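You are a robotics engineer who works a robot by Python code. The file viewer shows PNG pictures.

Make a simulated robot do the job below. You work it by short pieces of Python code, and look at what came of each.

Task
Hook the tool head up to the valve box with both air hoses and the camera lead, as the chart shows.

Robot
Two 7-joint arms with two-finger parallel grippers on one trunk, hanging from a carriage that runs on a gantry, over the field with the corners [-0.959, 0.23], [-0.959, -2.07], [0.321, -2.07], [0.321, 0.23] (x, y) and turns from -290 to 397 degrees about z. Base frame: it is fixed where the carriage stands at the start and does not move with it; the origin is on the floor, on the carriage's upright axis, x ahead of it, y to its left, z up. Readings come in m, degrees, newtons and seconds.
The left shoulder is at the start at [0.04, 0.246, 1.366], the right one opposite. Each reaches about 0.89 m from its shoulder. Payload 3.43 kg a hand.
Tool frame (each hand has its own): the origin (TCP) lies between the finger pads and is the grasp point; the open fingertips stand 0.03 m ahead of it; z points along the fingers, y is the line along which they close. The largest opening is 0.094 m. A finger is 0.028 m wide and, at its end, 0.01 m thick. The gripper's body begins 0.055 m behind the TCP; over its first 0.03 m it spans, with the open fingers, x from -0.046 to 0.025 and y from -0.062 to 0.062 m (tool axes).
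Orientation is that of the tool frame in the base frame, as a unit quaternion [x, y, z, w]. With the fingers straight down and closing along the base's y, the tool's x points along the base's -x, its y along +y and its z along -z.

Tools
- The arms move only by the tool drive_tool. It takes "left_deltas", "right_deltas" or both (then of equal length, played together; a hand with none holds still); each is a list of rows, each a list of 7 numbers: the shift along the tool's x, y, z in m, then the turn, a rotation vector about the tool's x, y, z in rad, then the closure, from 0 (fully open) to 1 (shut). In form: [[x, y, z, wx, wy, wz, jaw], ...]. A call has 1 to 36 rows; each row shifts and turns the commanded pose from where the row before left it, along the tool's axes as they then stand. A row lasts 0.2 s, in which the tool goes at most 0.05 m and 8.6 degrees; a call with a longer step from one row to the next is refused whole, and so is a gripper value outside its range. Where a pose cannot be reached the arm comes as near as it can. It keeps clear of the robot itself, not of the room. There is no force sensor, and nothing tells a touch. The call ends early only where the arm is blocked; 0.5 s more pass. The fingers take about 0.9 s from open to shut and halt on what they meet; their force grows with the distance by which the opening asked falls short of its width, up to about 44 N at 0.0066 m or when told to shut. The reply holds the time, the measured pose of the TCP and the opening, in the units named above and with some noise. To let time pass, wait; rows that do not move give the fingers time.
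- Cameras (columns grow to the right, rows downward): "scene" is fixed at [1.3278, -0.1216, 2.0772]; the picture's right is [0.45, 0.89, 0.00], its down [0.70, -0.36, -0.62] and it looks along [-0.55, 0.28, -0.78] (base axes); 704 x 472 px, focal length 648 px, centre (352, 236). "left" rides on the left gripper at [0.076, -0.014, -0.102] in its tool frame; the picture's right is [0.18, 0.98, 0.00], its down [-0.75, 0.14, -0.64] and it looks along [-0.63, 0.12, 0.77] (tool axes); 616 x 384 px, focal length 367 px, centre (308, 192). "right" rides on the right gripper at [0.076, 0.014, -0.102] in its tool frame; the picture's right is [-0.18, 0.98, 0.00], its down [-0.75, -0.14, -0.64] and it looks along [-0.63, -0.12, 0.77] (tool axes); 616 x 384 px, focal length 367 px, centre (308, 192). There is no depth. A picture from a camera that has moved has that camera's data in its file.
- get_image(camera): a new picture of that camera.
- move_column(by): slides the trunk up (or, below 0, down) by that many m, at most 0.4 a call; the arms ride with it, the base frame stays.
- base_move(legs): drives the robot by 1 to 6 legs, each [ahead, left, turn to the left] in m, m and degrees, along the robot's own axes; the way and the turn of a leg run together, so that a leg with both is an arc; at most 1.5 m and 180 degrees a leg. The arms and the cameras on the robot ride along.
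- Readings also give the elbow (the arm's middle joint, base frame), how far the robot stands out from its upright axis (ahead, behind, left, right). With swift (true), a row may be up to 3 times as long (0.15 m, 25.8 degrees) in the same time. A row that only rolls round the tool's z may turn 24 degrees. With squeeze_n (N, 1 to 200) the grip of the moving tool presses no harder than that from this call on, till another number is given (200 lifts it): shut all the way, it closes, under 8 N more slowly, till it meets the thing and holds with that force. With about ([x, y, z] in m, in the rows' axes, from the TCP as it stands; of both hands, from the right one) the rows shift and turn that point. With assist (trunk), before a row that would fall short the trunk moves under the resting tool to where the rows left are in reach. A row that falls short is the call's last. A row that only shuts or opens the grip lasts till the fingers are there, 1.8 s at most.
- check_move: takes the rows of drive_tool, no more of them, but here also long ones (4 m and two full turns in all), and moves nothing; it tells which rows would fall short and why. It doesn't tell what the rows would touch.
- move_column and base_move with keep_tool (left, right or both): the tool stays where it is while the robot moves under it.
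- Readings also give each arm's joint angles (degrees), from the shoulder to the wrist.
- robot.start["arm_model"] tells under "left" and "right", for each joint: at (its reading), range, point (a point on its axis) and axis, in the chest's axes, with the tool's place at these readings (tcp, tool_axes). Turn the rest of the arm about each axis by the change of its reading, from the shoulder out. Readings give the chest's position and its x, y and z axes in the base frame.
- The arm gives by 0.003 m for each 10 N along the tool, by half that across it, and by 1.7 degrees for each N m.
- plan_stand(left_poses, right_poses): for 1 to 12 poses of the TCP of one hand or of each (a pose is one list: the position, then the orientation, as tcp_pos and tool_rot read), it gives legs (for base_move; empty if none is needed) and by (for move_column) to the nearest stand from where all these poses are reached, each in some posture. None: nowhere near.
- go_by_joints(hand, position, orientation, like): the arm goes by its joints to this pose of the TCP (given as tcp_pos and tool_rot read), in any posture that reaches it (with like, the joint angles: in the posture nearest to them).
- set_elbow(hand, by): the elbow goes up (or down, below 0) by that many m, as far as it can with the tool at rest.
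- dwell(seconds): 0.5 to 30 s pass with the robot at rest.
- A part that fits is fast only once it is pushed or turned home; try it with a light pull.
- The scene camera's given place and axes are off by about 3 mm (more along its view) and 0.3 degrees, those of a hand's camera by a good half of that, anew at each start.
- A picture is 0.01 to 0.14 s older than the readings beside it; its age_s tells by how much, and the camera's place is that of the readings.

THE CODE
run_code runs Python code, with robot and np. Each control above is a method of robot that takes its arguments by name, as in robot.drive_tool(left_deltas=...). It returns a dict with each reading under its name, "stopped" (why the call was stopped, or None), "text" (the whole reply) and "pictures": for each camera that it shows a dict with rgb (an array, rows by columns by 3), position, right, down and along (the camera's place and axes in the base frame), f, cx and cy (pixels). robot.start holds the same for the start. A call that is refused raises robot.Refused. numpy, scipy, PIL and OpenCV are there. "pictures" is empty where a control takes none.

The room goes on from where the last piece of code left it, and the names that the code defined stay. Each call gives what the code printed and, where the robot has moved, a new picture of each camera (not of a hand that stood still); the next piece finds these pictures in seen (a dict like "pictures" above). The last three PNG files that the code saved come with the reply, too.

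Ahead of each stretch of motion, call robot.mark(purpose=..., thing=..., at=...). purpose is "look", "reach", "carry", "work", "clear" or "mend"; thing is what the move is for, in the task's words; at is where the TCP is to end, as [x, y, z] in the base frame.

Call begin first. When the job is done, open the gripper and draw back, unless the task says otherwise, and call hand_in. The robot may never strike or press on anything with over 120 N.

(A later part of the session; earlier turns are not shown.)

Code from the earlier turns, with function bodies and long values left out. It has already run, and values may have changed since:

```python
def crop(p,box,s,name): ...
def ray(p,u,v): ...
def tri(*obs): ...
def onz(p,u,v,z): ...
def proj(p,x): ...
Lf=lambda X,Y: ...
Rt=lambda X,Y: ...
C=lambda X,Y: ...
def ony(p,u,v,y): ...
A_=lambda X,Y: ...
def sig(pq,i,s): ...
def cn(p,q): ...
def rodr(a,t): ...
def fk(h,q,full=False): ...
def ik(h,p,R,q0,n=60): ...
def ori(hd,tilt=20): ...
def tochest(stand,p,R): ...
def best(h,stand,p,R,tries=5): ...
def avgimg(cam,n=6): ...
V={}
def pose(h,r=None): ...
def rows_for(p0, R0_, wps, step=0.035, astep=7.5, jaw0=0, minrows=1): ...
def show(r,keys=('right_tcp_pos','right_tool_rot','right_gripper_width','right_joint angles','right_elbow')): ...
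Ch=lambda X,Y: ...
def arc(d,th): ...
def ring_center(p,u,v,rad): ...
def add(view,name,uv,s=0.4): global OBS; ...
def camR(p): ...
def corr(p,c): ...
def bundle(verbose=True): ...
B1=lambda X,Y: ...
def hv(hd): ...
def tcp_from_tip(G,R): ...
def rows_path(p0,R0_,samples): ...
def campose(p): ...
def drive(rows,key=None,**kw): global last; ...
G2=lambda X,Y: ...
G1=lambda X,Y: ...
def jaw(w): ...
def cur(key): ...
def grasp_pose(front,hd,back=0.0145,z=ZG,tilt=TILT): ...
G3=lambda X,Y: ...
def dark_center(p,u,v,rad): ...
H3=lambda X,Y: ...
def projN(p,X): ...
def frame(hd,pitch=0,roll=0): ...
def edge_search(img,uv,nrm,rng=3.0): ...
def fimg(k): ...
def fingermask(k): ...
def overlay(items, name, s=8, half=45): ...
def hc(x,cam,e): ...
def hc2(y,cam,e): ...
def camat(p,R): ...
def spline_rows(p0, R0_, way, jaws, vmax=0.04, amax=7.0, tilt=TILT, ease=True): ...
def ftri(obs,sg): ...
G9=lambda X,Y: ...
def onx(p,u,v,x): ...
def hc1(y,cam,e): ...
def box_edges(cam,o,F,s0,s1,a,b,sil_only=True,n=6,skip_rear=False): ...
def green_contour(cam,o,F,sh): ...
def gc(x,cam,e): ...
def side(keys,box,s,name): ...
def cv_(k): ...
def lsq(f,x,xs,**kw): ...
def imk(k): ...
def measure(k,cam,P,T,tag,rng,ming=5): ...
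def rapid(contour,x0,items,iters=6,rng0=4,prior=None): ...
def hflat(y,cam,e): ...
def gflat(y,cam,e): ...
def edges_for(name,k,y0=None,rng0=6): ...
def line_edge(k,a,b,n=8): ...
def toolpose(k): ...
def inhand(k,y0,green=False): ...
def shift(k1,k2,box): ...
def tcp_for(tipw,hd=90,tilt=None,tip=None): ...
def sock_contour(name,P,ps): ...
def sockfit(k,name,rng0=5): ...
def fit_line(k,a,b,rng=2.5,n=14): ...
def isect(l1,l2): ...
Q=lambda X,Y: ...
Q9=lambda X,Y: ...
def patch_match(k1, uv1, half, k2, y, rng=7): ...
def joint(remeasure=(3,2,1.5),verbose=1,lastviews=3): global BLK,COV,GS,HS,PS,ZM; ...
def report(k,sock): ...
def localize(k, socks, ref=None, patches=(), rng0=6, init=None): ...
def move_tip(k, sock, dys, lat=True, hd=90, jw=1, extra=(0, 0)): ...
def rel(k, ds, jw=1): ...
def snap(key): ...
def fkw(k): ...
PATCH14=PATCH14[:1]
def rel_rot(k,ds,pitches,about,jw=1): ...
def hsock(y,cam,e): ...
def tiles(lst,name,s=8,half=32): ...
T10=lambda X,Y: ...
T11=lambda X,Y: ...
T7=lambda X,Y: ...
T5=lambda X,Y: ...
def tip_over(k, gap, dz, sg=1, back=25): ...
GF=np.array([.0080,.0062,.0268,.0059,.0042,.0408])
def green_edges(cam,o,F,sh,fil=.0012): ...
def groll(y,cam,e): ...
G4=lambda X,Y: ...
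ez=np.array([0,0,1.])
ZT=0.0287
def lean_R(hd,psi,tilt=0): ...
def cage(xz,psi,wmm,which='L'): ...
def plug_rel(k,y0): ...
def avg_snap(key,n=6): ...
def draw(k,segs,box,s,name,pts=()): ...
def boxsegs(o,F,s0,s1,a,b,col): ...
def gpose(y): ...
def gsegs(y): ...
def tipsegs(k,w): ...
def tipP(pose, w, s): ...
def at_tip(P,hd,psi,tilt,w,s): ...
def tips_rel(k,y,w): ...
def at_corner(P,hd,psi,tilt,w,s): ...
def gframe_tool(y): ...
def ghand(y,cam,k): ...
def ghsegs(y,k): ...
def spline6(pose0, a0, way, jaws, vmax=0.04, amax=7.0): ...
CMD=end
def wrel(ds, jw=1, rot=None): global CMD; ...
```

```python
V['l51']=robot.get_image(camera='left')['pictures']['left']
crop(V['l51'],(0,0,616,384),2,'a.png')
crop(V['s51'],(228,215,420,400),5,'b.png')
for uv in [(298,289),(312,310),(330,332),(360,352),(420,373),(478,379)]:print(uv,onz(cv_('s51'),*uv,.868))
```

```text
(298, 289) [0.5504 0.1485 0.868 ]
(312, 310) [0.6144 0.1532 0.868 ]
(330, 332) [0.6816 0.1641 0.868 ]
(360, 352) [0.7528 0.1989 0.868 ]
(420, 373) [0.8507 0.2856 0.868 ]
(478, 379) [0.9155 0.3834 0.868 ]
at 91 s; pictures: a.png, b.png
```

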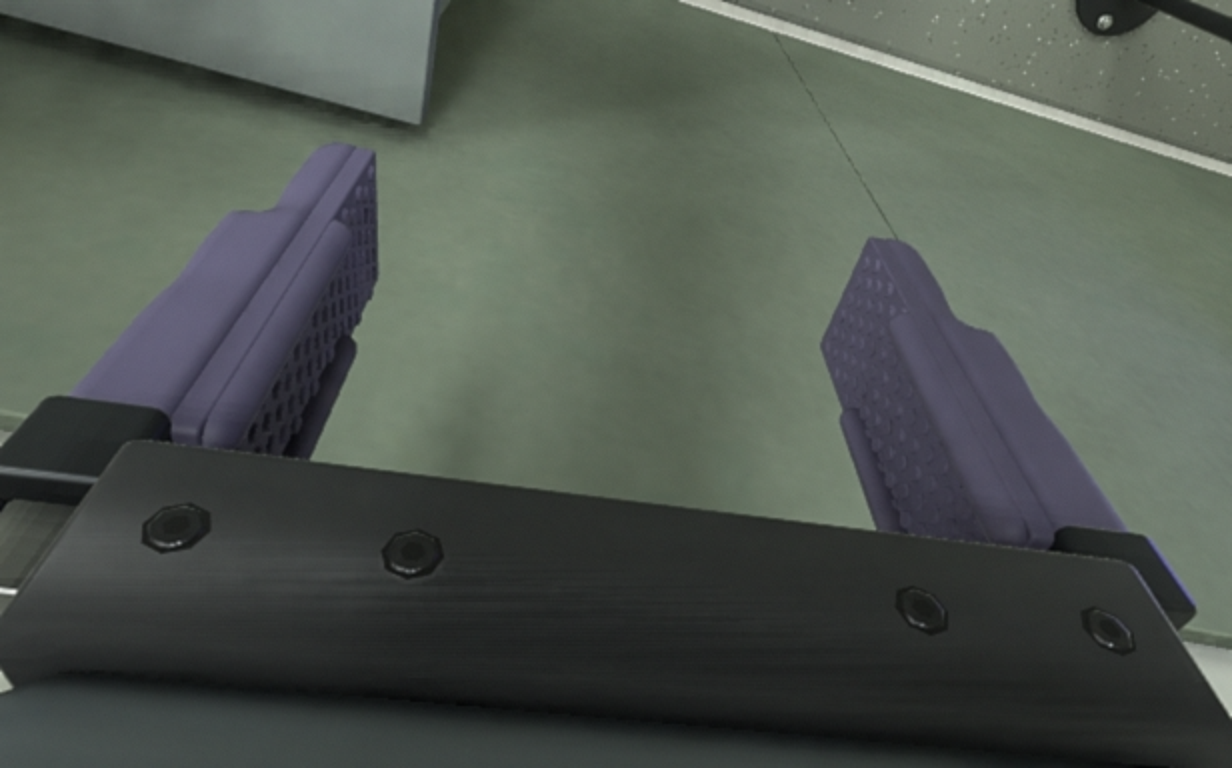

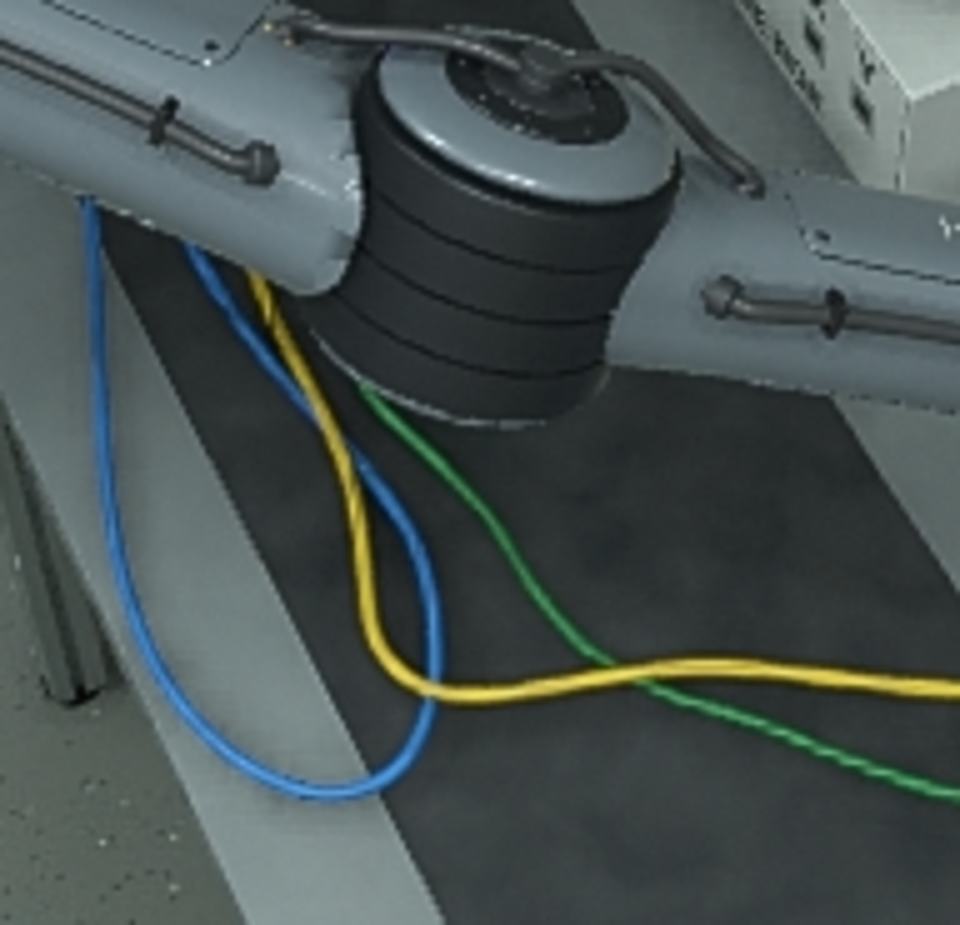

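```python
robot.mark(purpose='clear',thing='green camera lead plug in CAMERA socket',at=[.928,.35,1.0])
drive([[0,0,0,0,0,0,jaw(.04)]])
p=CMD[0]
rows,end=spline6(CMD,(90,7.1,0),[(p[0],p[1]-.012,p[2]+.025,90,7,0),(p[0]-.02,p[1]-.045,1.02,94,6,0),(0.76,0.24,1.06,128,4,0),(0.60,0.17,1.035,163,2,0),(0.535,0.155,0.985,172,0,0)],[jaw(.04),jaw(.04),jaw(.05),jaw(.05),jaw(.05),jaw(.05)])
print(len(rows),robot.check_move(right_deltas=rows)['text'])
robot.mark(purpose='reach',thing='other plug of the green camera lead',at=[float(x) for x in end[0]])
drive(rows,'52');CMD=end
crop(V['r52'],(0,0,616,384),2,'a.png');crop(V['s52'],(228,130,560,410),3.6,'b.png')
```

```text
stopped: None t 91.9
right_tcp_pos=[0.9311, 0.3836, 0.9407]
right_tool_rot=[-0.705, 0.706, 0.046, 0.045]
right_gripper_width=0.0398
right_joint angles=[75.9, 57.6, -106.9, 38.3, -57.8, 18.2, 83.3]
right_elbow=[0.8042, 0.1078, 1.3126]
19 every row is in reach
stopped: None t 96.8
right_tcp_pos=[0.5347, 0.155, 0.9846]
right_tool_rot=[0.997, -0.072, -0.001, -0.002]
right_gripper_width=0.0499
right_joint angles=[82.1, 58.2, -107.3, 131.4, -74.1, -19.0, 84.7]
right_elbow=[0.8089, 0.1109, 1.3303]
campose [0.5357 0.1555 0.985 ] hd 171.8 tilt 0.26 roll -0.09
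at 97 s; pictures: scene, right, a.png, b.png
```

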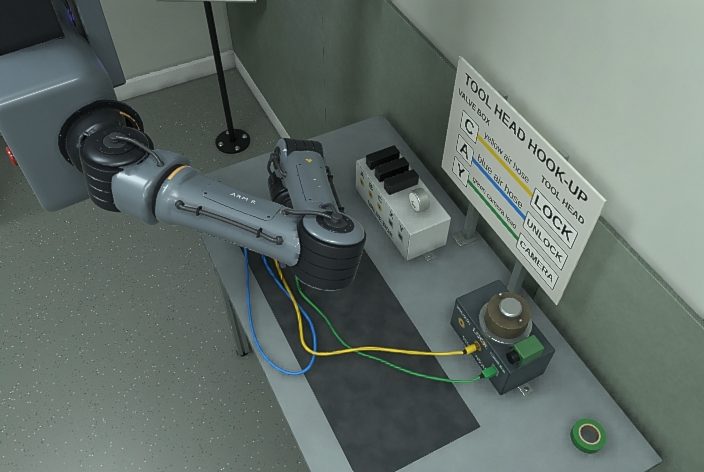

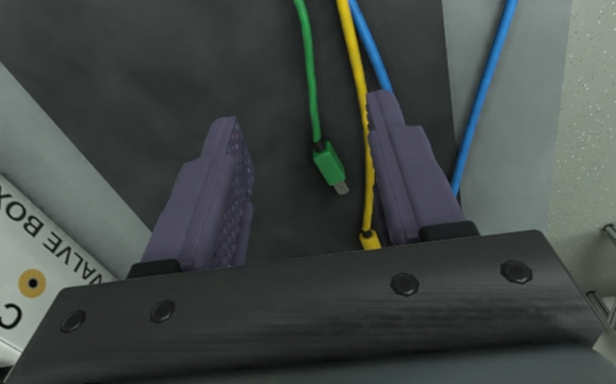

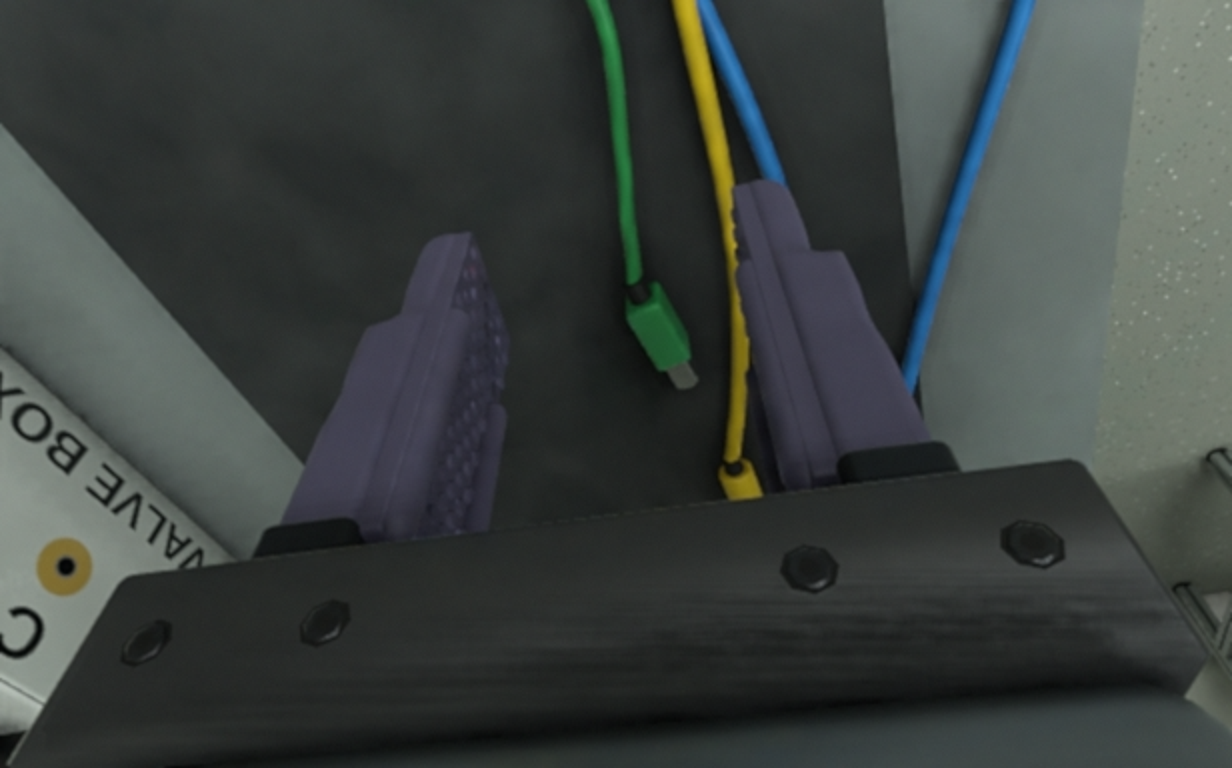

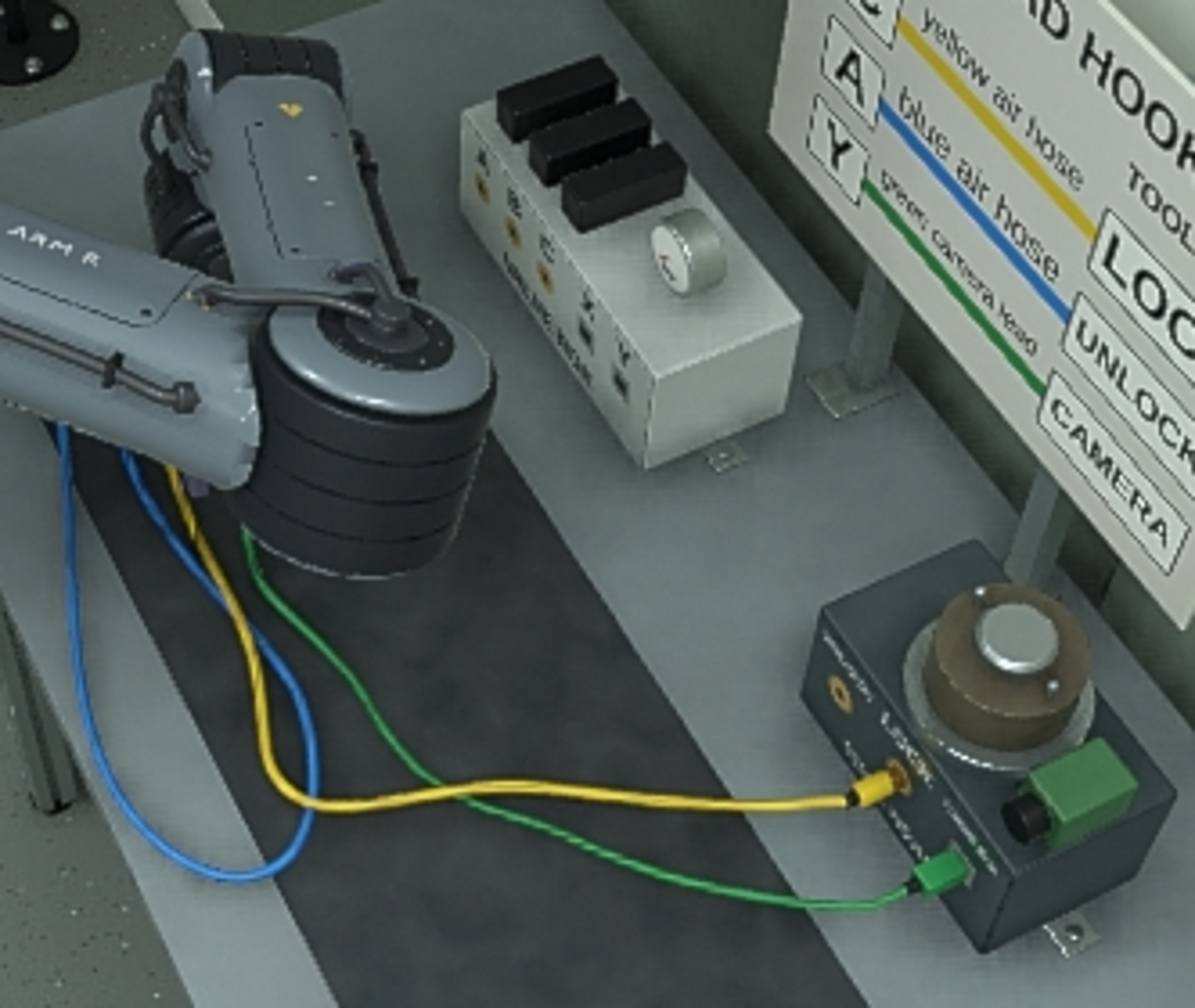

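```python
avg_snap('52a',8)
c=cv_('r52a');a=onz(c,322,150,.872);b=onz(c,343,192,.874);print(a,b,np.degrees(np.arctan2(*(b-a)[[1,0]])))
for r0 in (0,45,90,-45):
    y,sd,M,e=rapid(groll,[a[0],a[1],np.degrees(np.arctan2(*(b-a)[[1,0]]))%360,r0],[('r52a',0)]);print(r0,y,sd,e,M[0][4].sum())
    if r0==90:yg=y
draw('r52a',gsegs(yg),(295,125,375,205),11,'a.png');crop(V['r52a'],(295,125,375,205),11,'b.png')
for uv in [(367,230),(370,180),(364,120),(352,60),(343,5)]:print('yellow',onz(c,*uv,.868))
for uv in [(318,140),(313,100),(305,30),(298,2)]:print('green',onz(c,*uv,.867))
```

```text
pos sd [0. 0. 0.]
[0.4712 0.1662 0.872 ] [0.431  0.1622 0.874 ] -174.3431278195025
0 [  0.4696   0.1659 182.8783  -4.3437] [0.0002 0.0001 0.2955 1.1657] 0.31625499099062404 36
45 [  0.473    0.1654 181.8958  61.5823] [0.0001 0.0002 0.4661 0.9378] 0.5517909118258983 33
90 [  0.4721   0.1669 189.3157  94.4382] [0.0001 0.0001 0.3096 0.6211] 0.20635112837769023 38
-45 [  0.47     0.1667 188.6192 -10.5288] [0.0002 0.0001 0.4265 0.7474] 0.2694701075953112 31
yellow [0.3783 0.155  0.868 ]
yellow [0.4308 0.1405 0.868 ]
yellow [0.4823 0.133  0.868 ]
yellow [0.5241 0.1304 0.868 ]
yellow [0.555  0.1275 0.868 ]
green [0.4769 0.1671 0.867 ]
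green [0.5067 0.1609 0.867 ]
green [0.5492 0.1516 0.867 ]
green [0.5642 0.1504 0.867 ]
at 97 s; pictures: a.png, b.png
```

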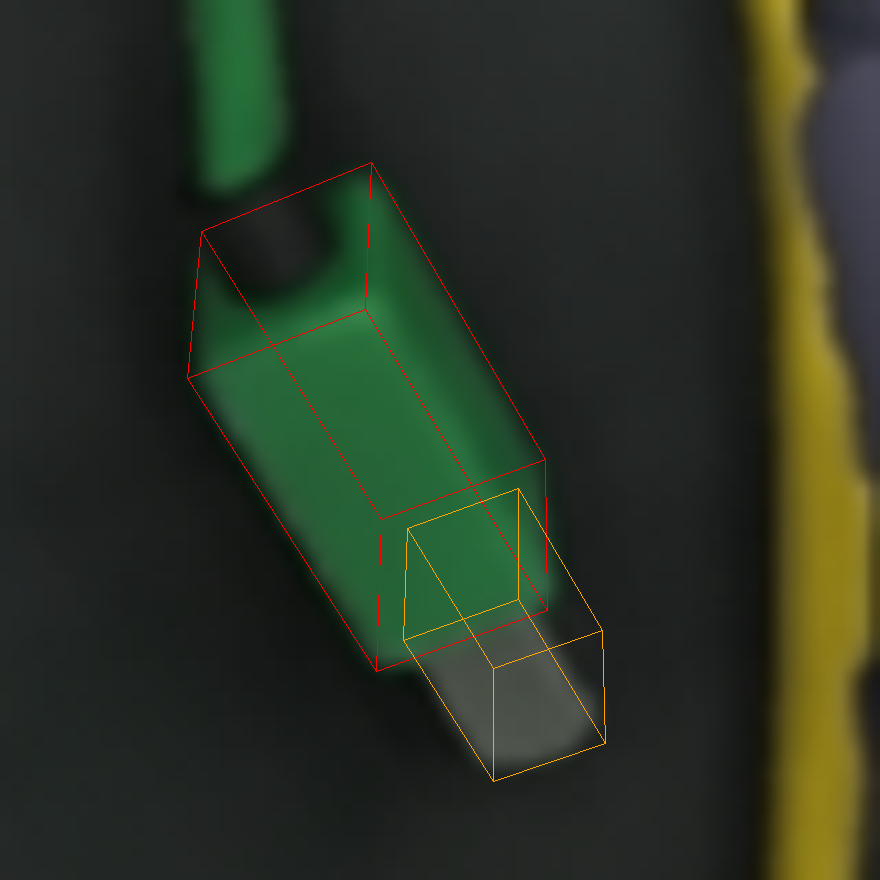

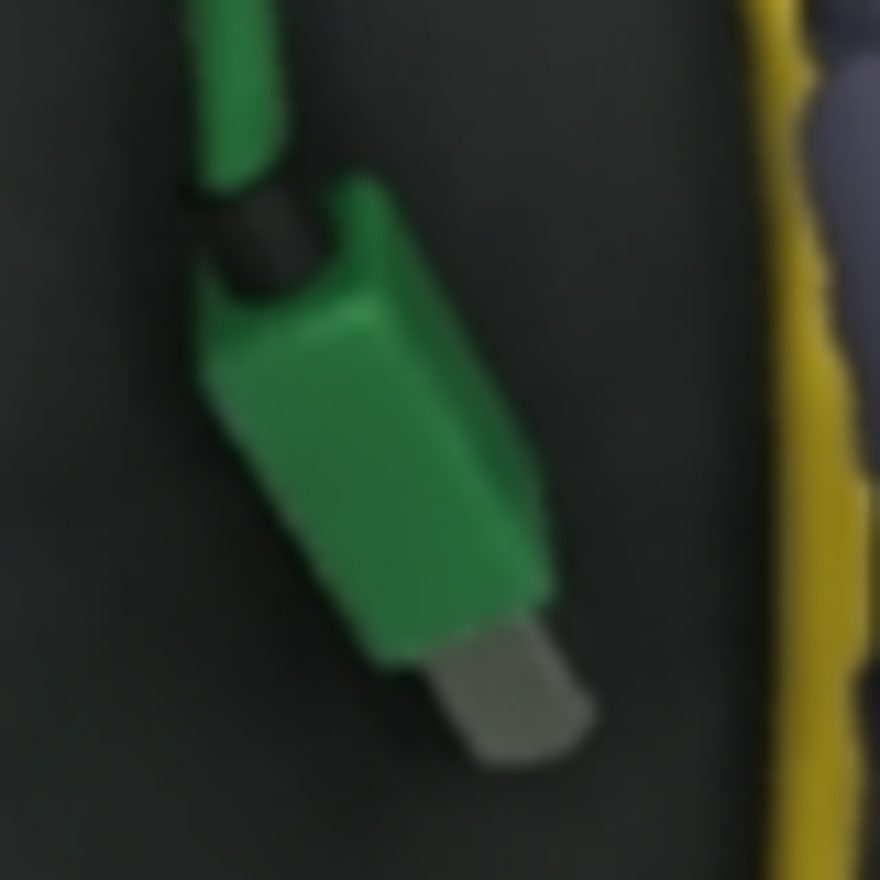

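```python
def trace(k,col,rows_,xr):
    im=V[k]['rgb'].astype(float);out=[]
    sc={'y':(im[...,0]+im[...,1])/2-im[...,2],'b':im[...,2]-im[...,0],'g':im[...,1]-(im[...,0]+im[...,2])/2}[col]
    for v in rows_:
        s=np.clip(sc[v,xr[0]:xr[1]]-35,0,None)
        if s.sum()>20:out.append((xr[0]+(s*(np.arange(len(s))+.5)).sum()/s.sum(),v+.5,(s>s.max()*.4).sum()))
    return np.array(out)
ys=trace('s52','y',range(262,345,4),(270,320));yr=trace('r52a','y',range(2,228,4),(335,385))
cs,cr=cv_('s52'),cv_('r52a')
for u,v,_ in ys[:12]:
    best=min((np.min(np.linalg.norm(np.c_[np.interp(np.arange(2,228,.25),yr[:,1],yr[:,0]),np.arange(2,228,.25)]-proj(cr,onz(cs,u,v,z)),axis=1)),z) for z in np.arange(.86,.93,.0005))
    print(round(u,1),v,onz(cs,u,v,best[1]),round(best[0],2))
bs=trace('s52','b',range(258,296,4),(255,300));print([onz(cs,u,v,.868).round(3) for u,v,_ in bs])
```

```text
276.3 262.5 [0.455  0.1357 0.86  ] 0.41
277.3 266.5 [0.4667 0.1334 0.86  ] 1.08
279.4 270.5 [0.4824 0.1323 0.8645] 0.04
280.8 274.5 [0.4952 0.1304 0.866 ] 0.09
282.3 278.5 [0.5073 0.129  0.8665] 0.11
284.6 282.5 [0.5223 0.1283 0.8705] 0.09
286.7 286.5 [0.5354 0.1279 0.872 ] 0.03
289.0 290.5 [0.5491 0.1276 0.8745] 0.04
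291.4 294.5 [0.5578 0.1293 0.869 ] 3.91
293.4 298.5 [0.5638 0.1307 0.86  ] 18.24
294.5 302.5 [0.5746 0.1288 0.86  ] 40.01
296.0 306.5 [0.5856 0.1275 0.86  ] 64.71
[array([0.437, 0.113, 0.868]), array([0.45 , 0.112, 0.868]), array([0.462, 0.112, 0.868]), array([0.475, 0.112, 0.868]), array([0.488, 0.113, 0.868]), array([0.501, 0.114, 0.868]), array([0.514, 0.116, 0.868]), array([0.527, 0.118, 0.868]), array([0.54 , 0.119, 0.868]), array([0.553, 0.122, 0.868])]
at 97 s; pictures: none, as the robot has not moved
```

```python
HD=189.3;h1=hv(HD);l1=np.cross(ez,h1);P0=np.r_[yg[:2],.8656]-.0062*l1+.0095*h1;W=19.5
def pl(xi,z,psi):return at_tip(P0+xi*1e-3*l1+z*1e-3*ez,HD,psi,0,W,-1)
st=pl(26,9.5,0)
rows1,end=spline6(CMD,(172,0,0),[(st[0][0]+.018,st[0][1]+.002,.938,186,0,0),(st[0][0]+.002,st[0][1],.915,HD,0,0),(*st[0],HD,0,0)],[jaw(.05),jaw(W*1e-3),jaw(W*1e-3),jaw(W*1e-3)],vmax=.025)
path=[(22.5,9.8,0),(18.5,12.6,0),(13,14.2,0),(7,14.2,0),(1.5,13.6,-1),(-3,13.3,-7),(-7.5,13.3,-14),(-11.5,13.3,-20.5),(-15,13.4,-24.5),(-17.5,13.4,-25)]
S=[(*pl(*q),jaw(W*1e-3)) for q in path]
rows=rows1+rows_path(*end,S);print(len(rows1),len(rows),st[0],robot.check_move(right_deltas=rows)['text'])
```

```text
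6 16 [0.4675 0.1363 0.9038] every row is in reach
at 97 s; pictures: scene
```

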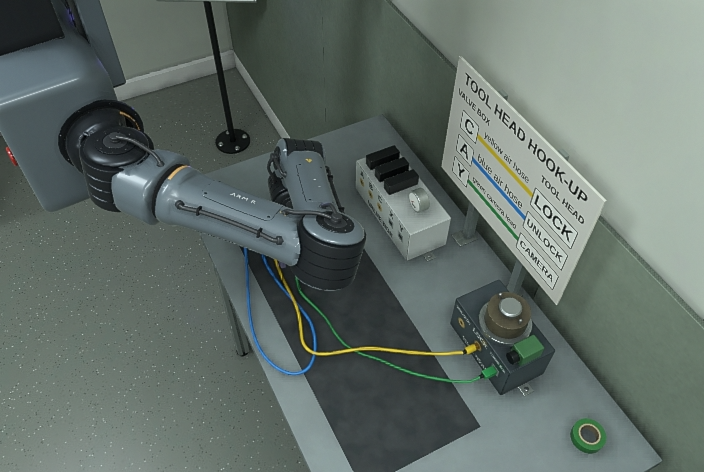

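```python
robot.mark(purpose='reach',thing='other plug of the green camera lead',at=[float(x) for x in end[0]])
drive(rows1,'53');CMD=end
draw('r53',gsegs(yg)+tipsegs('r53',.0195),(170,40,370,220),5,'a.png')
```

```text
stopped: None t 98.5
right_tcp_pos=[0.468, 0.1372, 0.9024]
right_tool_rot=[0.997, 0.078, 0.001, 0.0]
right_gripper_width=0.0195
right_joint angles=[72.7, 42.0, -112.0, 121.4, -66.9, -28.2, 72.4]
right_elbow=[0.7343, 0.1616, 1.2772]
campose [0.468  0.1362 0.9045] hd -171.12 tilt -0.11 roll 0.01
at 98 s; pictures: scene, right, a.png
```

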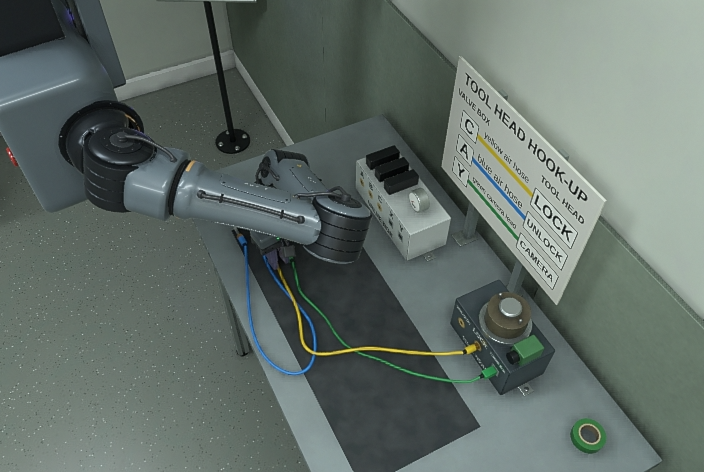

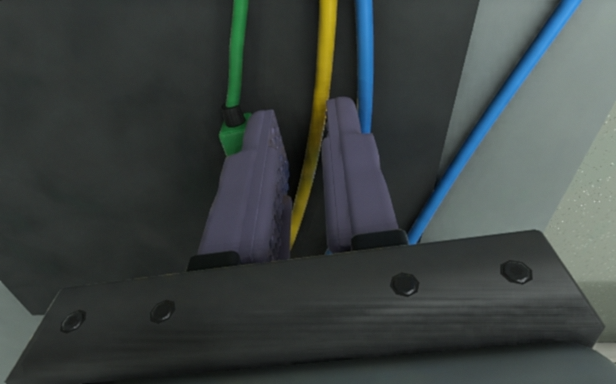

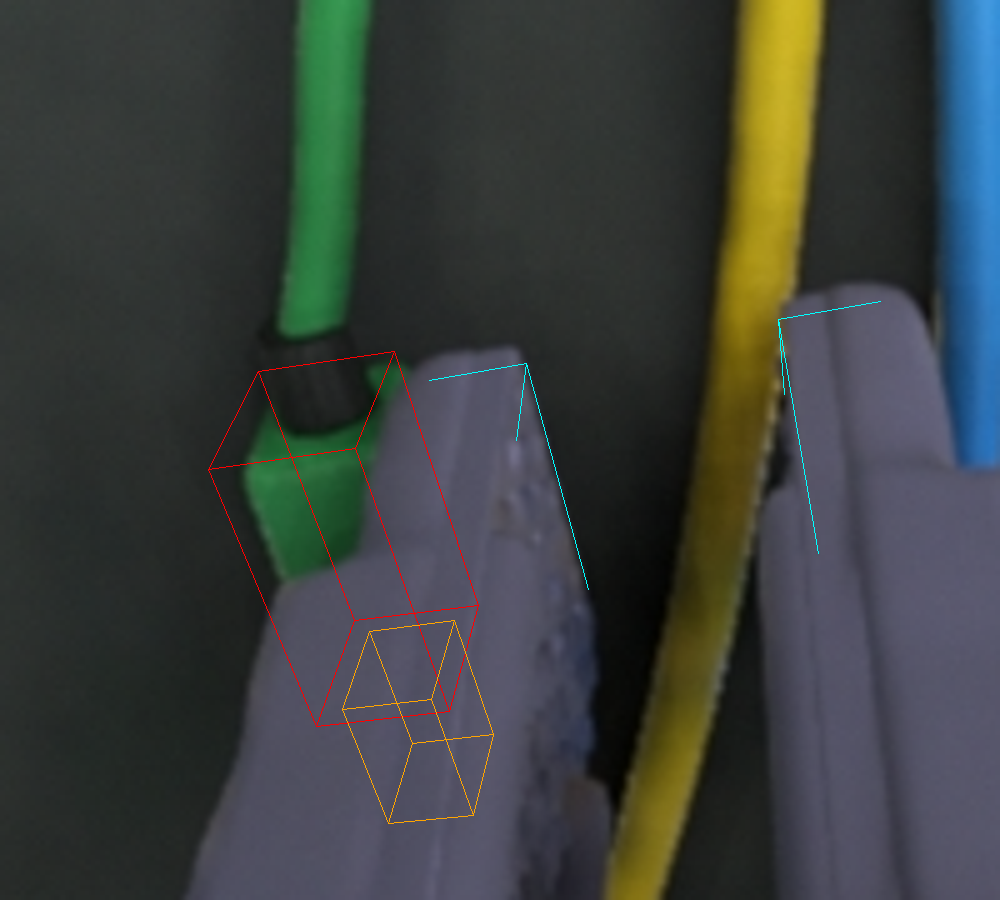

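```python
P0=P0+.0012*l1
S=[(*pl(*q),jaw(W*1e-3)) for q in path]
robot.mark(purpose='work',thing='other plug of the green camera lead (roll it flat for the socket)',at=[float(x) for x in S[-1][0]])
drive(rows_path(*CMD,S),'54');CMD=S[-1][:2]
crop(V['r54'],(240,65,360,205),7,'a.png')
```

```text
stopped: None t 100.9
right_tcp_pos=[0.4638, 0.1675, 0.8996]
right_tool_rot=[0.973, 0.077, -0.016, -0.217]
right_gripper_width=0.0195
right_joint angles=[68.9, 46.8, -118.2, 126.5, -44.0, -59.4, 57.2]
right_elbow=[0.762, 0.1349, 1.2618]
campose [0.4633 0.1667 0.9009] hd -170.98 tilt -0.06 roll -25.16
at 101 s; pictures: scene, right, a.png
```

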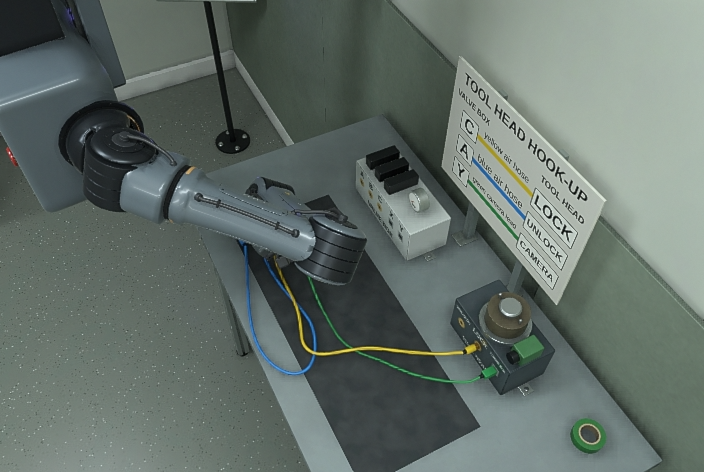

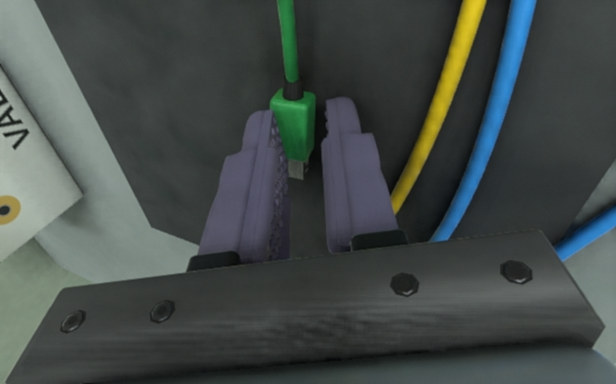

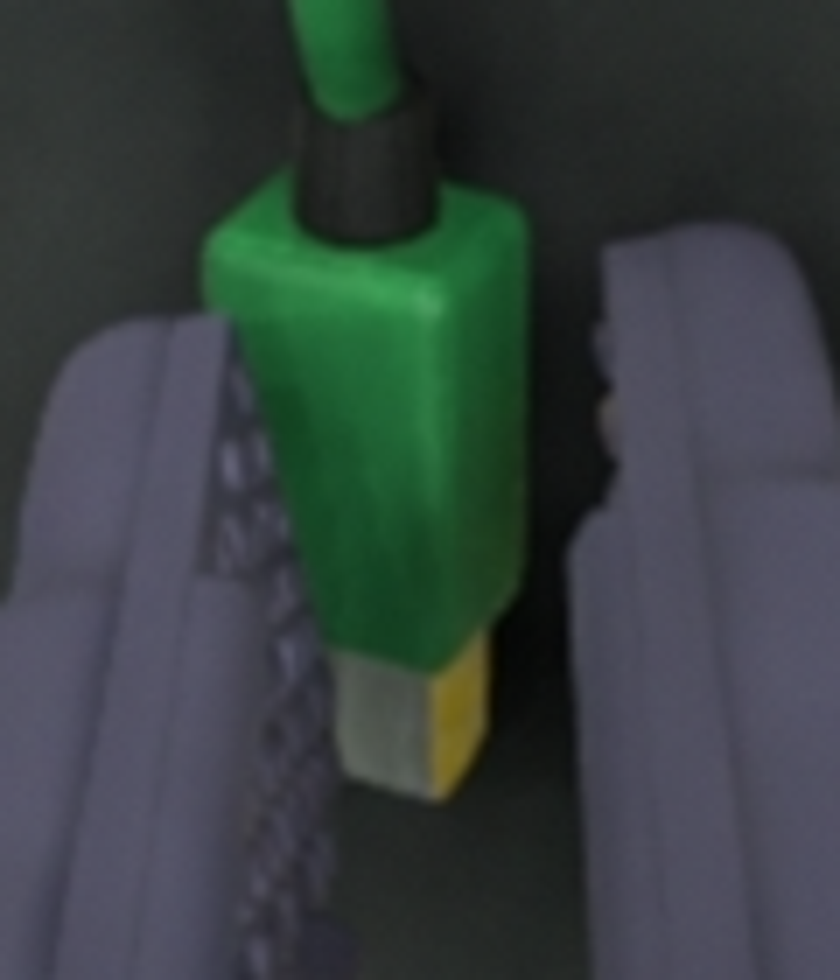

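```python
c=cv_('r54');a=onz(c,292,97,.870);b=onz(c,298,175,.872);print(a,b,np.degrees(np.arctan2(*(b-a)[[1,0]]))%360)
for hd0 in (172,178,184):
  for r0 in (0,-8):
    y,sd,M,e=rapid(groll,[a[0],a[1],hd0,r0],[('r54',0)]);print(y,sd,e,M[0][4].sum())
y,sd,M,e=rapid(groll,[a[0],a[1],178,0],[('r54',0)]);tips_rel('r54',y,.0195)
draw('r54',gsegs(y)+tipsegs('r54',.0195),(240,65,360,205),7,'a.png')
```

```text
[0.4734 0.1865 0.87  ] [0.4337 0.1856 0.872 ] 181.25005700145556
[  0.4737   0.1856 172.71     3.1573] [0.0002 0.0002 0.3195 1.0048] 0.5875560997496623 16
[  0.4736   0.1861 176.9327   4.1648] [0.0001 0.0001 0.1958 0.829 ] 0.2529639854582595 28
[  0.4736   0.1861 176.9216   4.2122] [0.0001 0.0001 0.1945 0.826 ] 0.24583769973376246 29
[  0.4736   0.1861 176.9217   4.2067] [0.0001 0.0001 0.1943 0.8267] 0.24609771957141735 29
[  0.4736   0.1865 179.9361  -5.0209] [0.0002 0.0003 0.559  1.3177] 0.4375675796697959 23
[  0.4736   0.1865 179.9019  -4.9645] [0.0002 0.0003 0.5668 1.3374] 0.4265394654115948 23
L rear [ 1.5  4.3 15.4]; L front [25.9  9.5 15.4]; R rear [-2.2 21.5  7.1]; R front [22.2 26.8  7.1];
at 101 s; pictures: a.png
```

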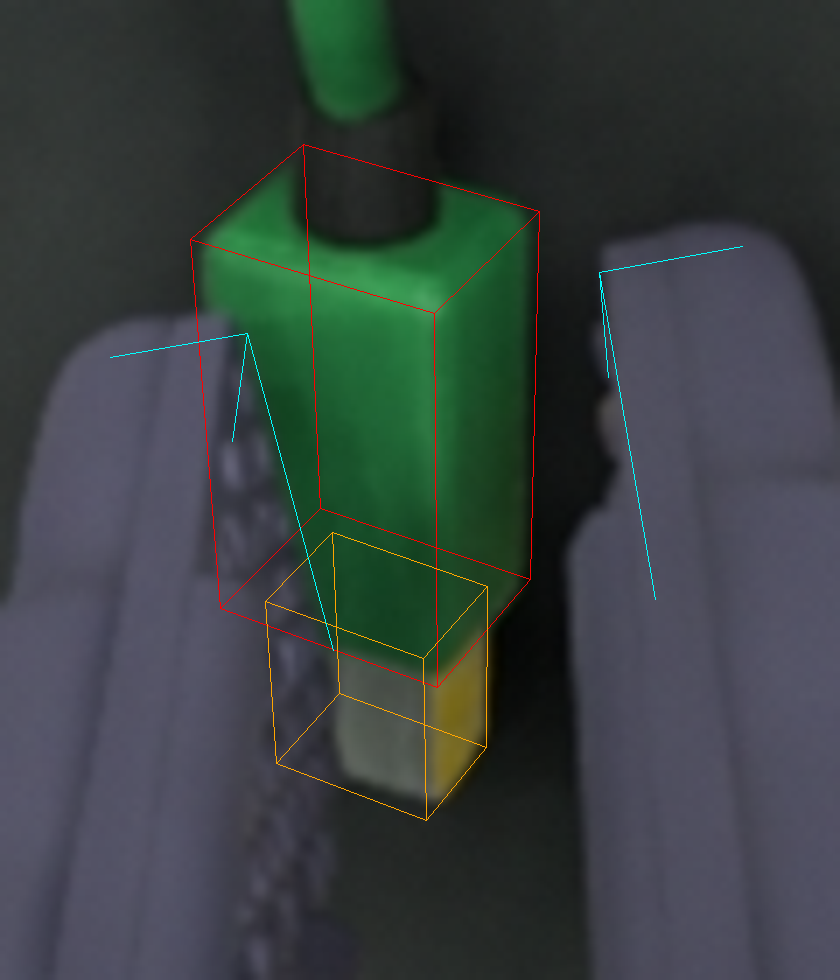

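```python
yg1=y.copy();HD=177.;h1=hv(HD);l1=np.cross(ez,h1);Q0=np.r_[yg1[:2],.8656]-.008*l1
def pc(s,xi,z,hd,psi,tilt,w,side_):return at_corner(Q0+s*1e-3*h1+xi*1e-3*l1+z*1e-3*ez,hd,psi,tilt,w,side_)
cR=CMD[0]+CMD[1]@[.0125,.00975,ZT]-Q0;print((np.array([cR@h1,cR@l1,cR[2]])*1e3).round(1))
way=[(-2.5,20.0,5.4,184,-24,0,20.5),(-3,18.6,5.4,179,-22.5,0,22.6),(-3.3,18.3,4.6,177,-18,1,22.6),(-3.5,18.6,3,177,-11.5,3,22.6),(-3.5,19,1.6,177,-5.5,5.2,22.6),(-3.5,19.2,.7,177,-1.5,6.6,22.6),(-3.5,19.3,.4,177,0,7,22.6)]
S=[(*pc(*q,1),jaw(.0226)) for q in way]
for s_ in S:
    L=s_[0]+s_[1]@[0,-.0113,ZT]-Q0;print((np.array([L@h1,L@l1,L[2]])*1e3).round(1))
robot.mark(purpose='reach',thing='other plug of the green camera lead',at=[float(x) for x in S[-1][0]])
drive(rows_path(*CMD,S),'55');CMD=S[-1][:2]
crop(V['r55'],(240,65,360,205),7,'a.png')
```

```text
[-1.3 21.8  5.2]
[12.3  2.  14.2]
[10.2 -1.8 14. ]
[ 9.2 -3.1 11.8]
[ 9.  -3.4  8.1]
[ 8.9 -3.4  4.9]
[ 8.9 -3.4  2.7]
[ 8.9 -3.3  1.9]
stopped: None t 103.5
right_tcp_pos=[0.4692, 0.1862, 0.8939]
right_tool_rot=[0.998, -0.028, -0.06, -0.002]
right_gripper_width=0.0224
right_joint angles=[68.1, 47.9, -104.7, 114.3, -59.6, -23.4, 68.4]
right_elbow=[0.7585, 0.1326, 1.2668]
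campose [0.4691 0.1865 0.8963] hd 176.89 tilt 6.98 roll -0.02
at 104 s; pictures: scene, right, a.png
```

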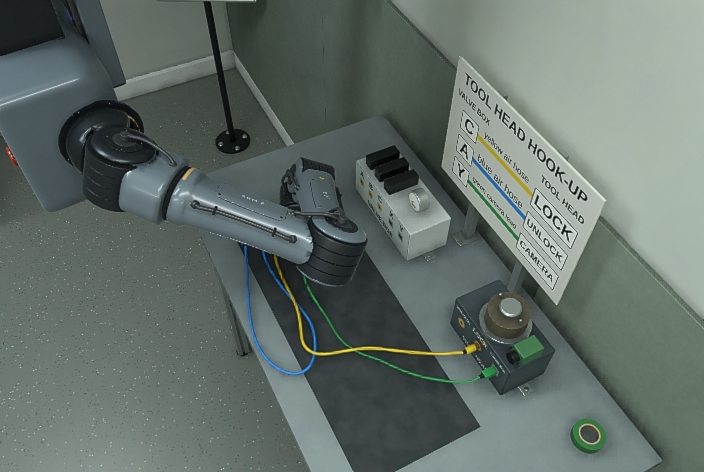

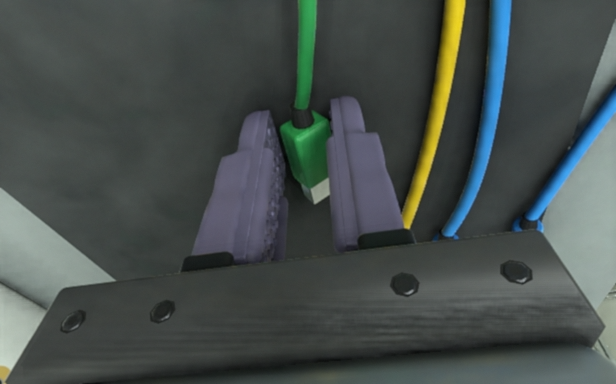

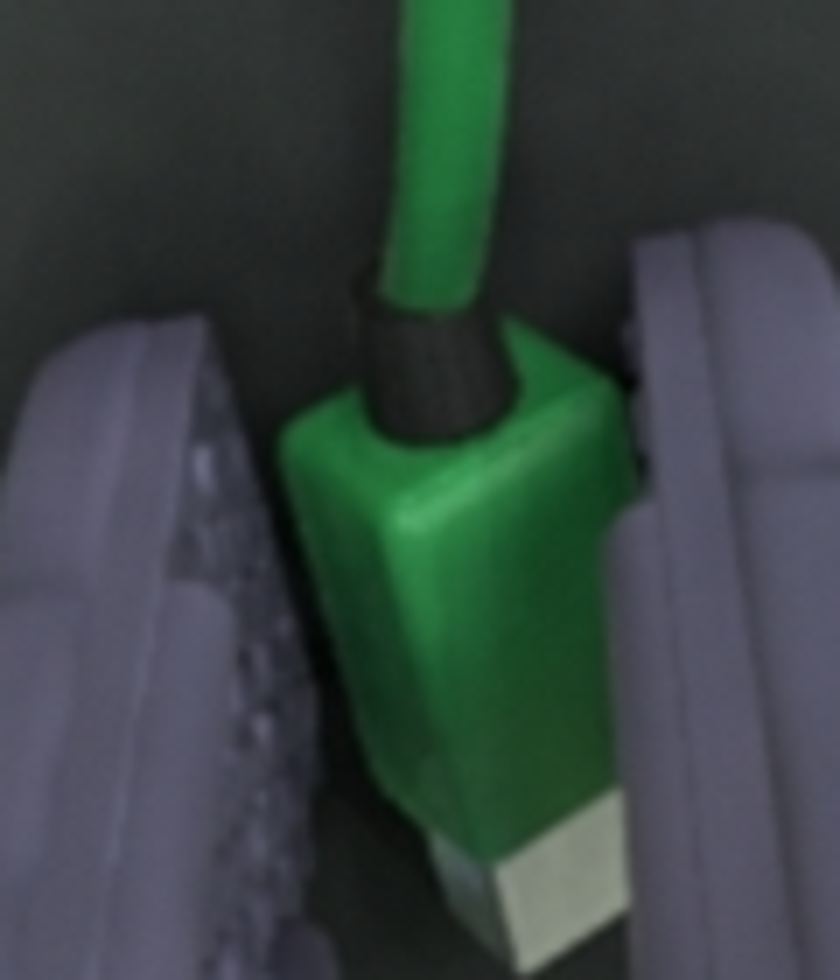

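```python
c=cv_('r55');a=onz(c,304,122,.873);print(a)
best=None
for hd0 in (175,179):
  for r0 in (-30,-40,-50):
    y,sd,M,e=rapid(groll,[a[0],a[1],hd0,r0],[('r55',0)]);print(y,sd,e,M[0][4].sum())
    if best is None or e/M[0][4].sum()<best[0]:best=(e/M[0][4].sum(),y)
y=best[1]
def tips_rel2(k,y,w):
    o,F=gpose(y);p,R=toolpose(k);org=o+F@[0,GF[0],-GF[1]];h=hv(y[2]);l=np.cross(ez,h)
    for s,n in((-1,'L'),(1,'R')):
        for xx in (.0125,-.0125):
            q=p+R@[xx,s*(w/2),ZT]-org;print(n,'rear' if xx>0 else 'front',np.round([q@h*1e3,q@l*1e3,q[2]*1e3-1.9],1),end='; ')
    print()
tips_rel2('r55',y,.0224)
draw('r55',gsegs(y)+tipsegs('r55',.0224),(240,65,360,205),7,'a.png')
```

```text
[0.4744 0.1852 0.873 ]
[  0.4746   0.1857 176.7323 -35.1316] [0.0001 0.0001 0.243  1.0543] 0.37824037455489035 24
[  0.4746   0.1858 176.8891 -34.5837] [0.0001 0.0001 0.206  1.1663] 0.23735347501405193 24
[  0.474    0.1856 177.0909 -40.8841] [0.0001 0.0001 0.2543 1.0482] 0.44213680096423125 24
[  0.4746   0.1857 176.7323 -35.1317] [0.0001 0.0001 0.243  1.0542] 0.3782406619388018 24
[  0.4746   0.1857 176.7273 -35.1907] [0.0001 0.0001 0.2438 1.0343] 0.36816860813340196 24
[  0.474    0.1855 176.9612 -40.9383] [0.0001 0.0001 0.2515 1.072 ] 0.4370598710182428 25
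L rear [ -3.3 -14.7   0.7]; L front [ 21.5 -14.7   3.7]; R rear [-3.3  7.7  0.7]; R front [21.5  7.7  3.7];
at 104 s; pictures: a.png
```

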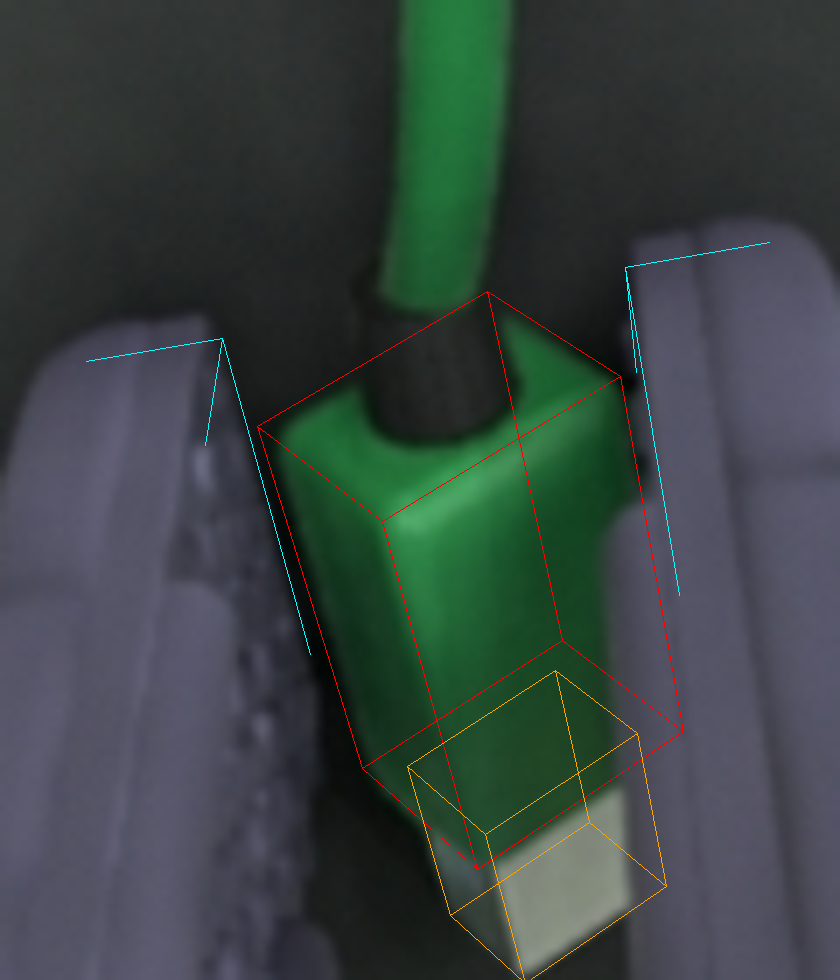

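```python
pv=np.array([.0125,.0113,ZT-.009]);Pv=CMD[0]+CMD[1]@pv
S=[]
for f in (.15,.4,.7,.92,1):
    R=lean_R(177,-24*f,7);S.append((Pv-.0007*f*l1-R@(pv+[0,0,.0018*f]),R,jaw(.0226)))
print(((S[-1][0]+S[-1][1]@[.0125,.0113,ZT])[2]-.8656)*1e3)
drive(rows_path(*CMD,S),'56');CMD=S[-1][:2]
crop(V['r56'],(240,65,360,205),7,'a.png')
```

```text
2.8044159607772956
stopped: None t 104.8
right_tcp_pos=[0.4688, 0.1781, 0.8988]
right_tool_rot=[0.976, -0.014, -0.056, -0.208]
right_gripper_width=0.0224
right_joint angles=[63.8, 52.7, -111.9, 126.1, -38.1, -56.6, 56.2]
right_elbow=[0.7866, 0.1104, 1.254]
campose [0.4696 0.1756 0.9021] hd 177.01 tilt 6.46 roll -23.96
at 105 s; pictures: scene, right, a.png
```

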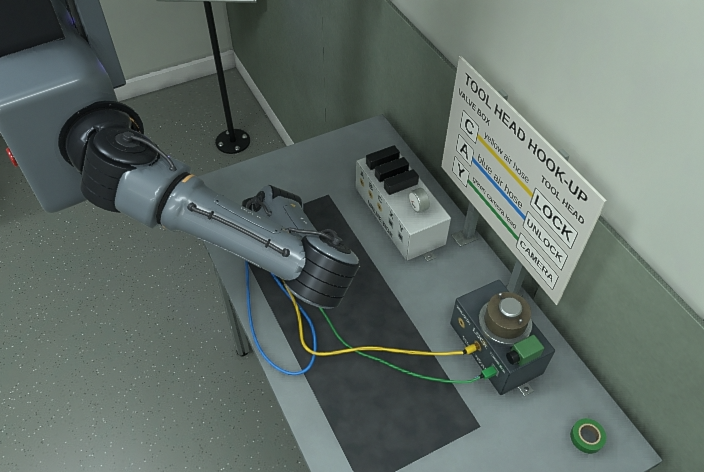

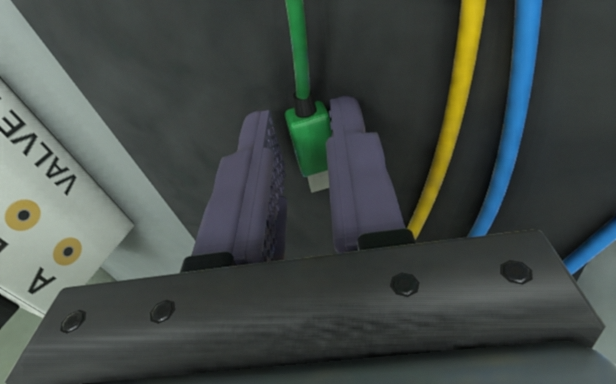

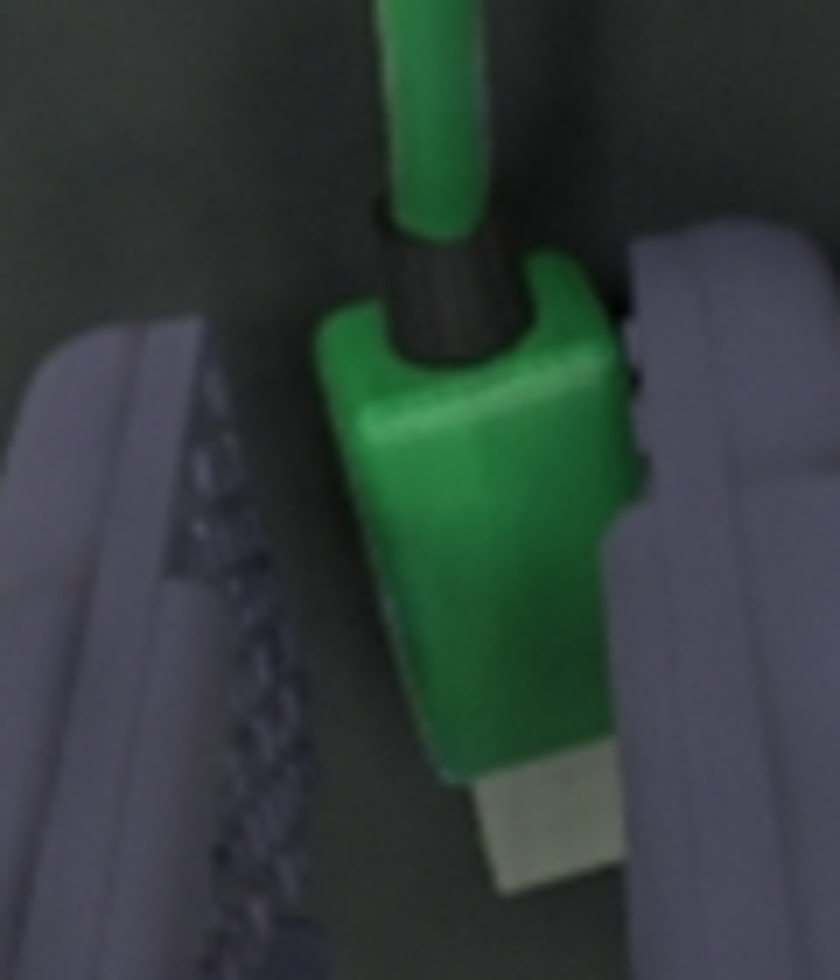

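```python
for r0 in (-32,-38):
    y,sd,M,e=rapid(groll,[0.4746,0.1860,177,r0],[('r56',0)]);print(y,sd,e,M[0][4].sum())
tips_rel2('r56',y,.0224)
o,F=gpose(y);p,R=toolpose('r56');print(R.T@(o-p), CMD[1].T@(o-CMD[0]))
yh,sd,M,e=rapid(ghand,[.010,.002,.026,7,0,-12],[('r56','r56')],prior=lambda y:np.array([(y[3]-7)/1.,y[4]/1.]));print(yh,sd,e,M[0][4].sum())
draw('r56',ghsegs(yh,'r56')+tipsegs('r56',.0224),(240,65,360,205),7,'a.png')
y,sd,M,e=rapid(ghand,[.009,.002,.022,7,0,-35],[('r55','r55')],prior=lambda y:np.array([(y[3]-7)/1.,y[4]/1.]));print('55',y,sd,e,M[0][4].sum())
y,sd,M,e=rapid(ghand,[.009,0,.024,7,0,0],[('r43','r43')],prior=lambda y:np.array([(y[3]-7)/1.,y[4]/1.]));print('43',y,sd,e,M[0][4].sum())
```

```text
[  0.4724   0.1874 177.8272 -32.6309] [0.0001 0.0001 0.2473 0.6864] 0.20656585957775556 24
[  0.4742   0.1855 174.8797 -43.955 ] [0.0002 0.0002 0.3777 1.0779] 0.4563286659769594 23
L rear [ -4.3 -13.9  13.6]; L front [ 20.4 -11.8  16.5]; R rear [-5.1  6.5  4.5]; R front [19.7  8.7  7.4]; 
[0.0078 0.0023 0.0293] [0.0091 0.0026 0.0272]
[  0.0136   0.0028   0.0174  14.2709  -0.5912 -10.9331] [0.0005 0.0001 0.0011 0.658  0.2265 0.8089] 0.33946109865668106 29
55 [  0.0106   0.0019   0.0153  14.1992  -1.9994 -36.2973] [0.0004 0.0001 0.0007 0.6802 0.2956 0.8202] 0.14871468706421037 27
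43 [ 0.0085 -0.0002  0.0251  7.2645  0.0017 -0.9026] [0.0007 0.0003 0.0013 0.9864 0.2541 1.1905] 0.1682139140036674 17
at 105 s; pictures: a.png
```

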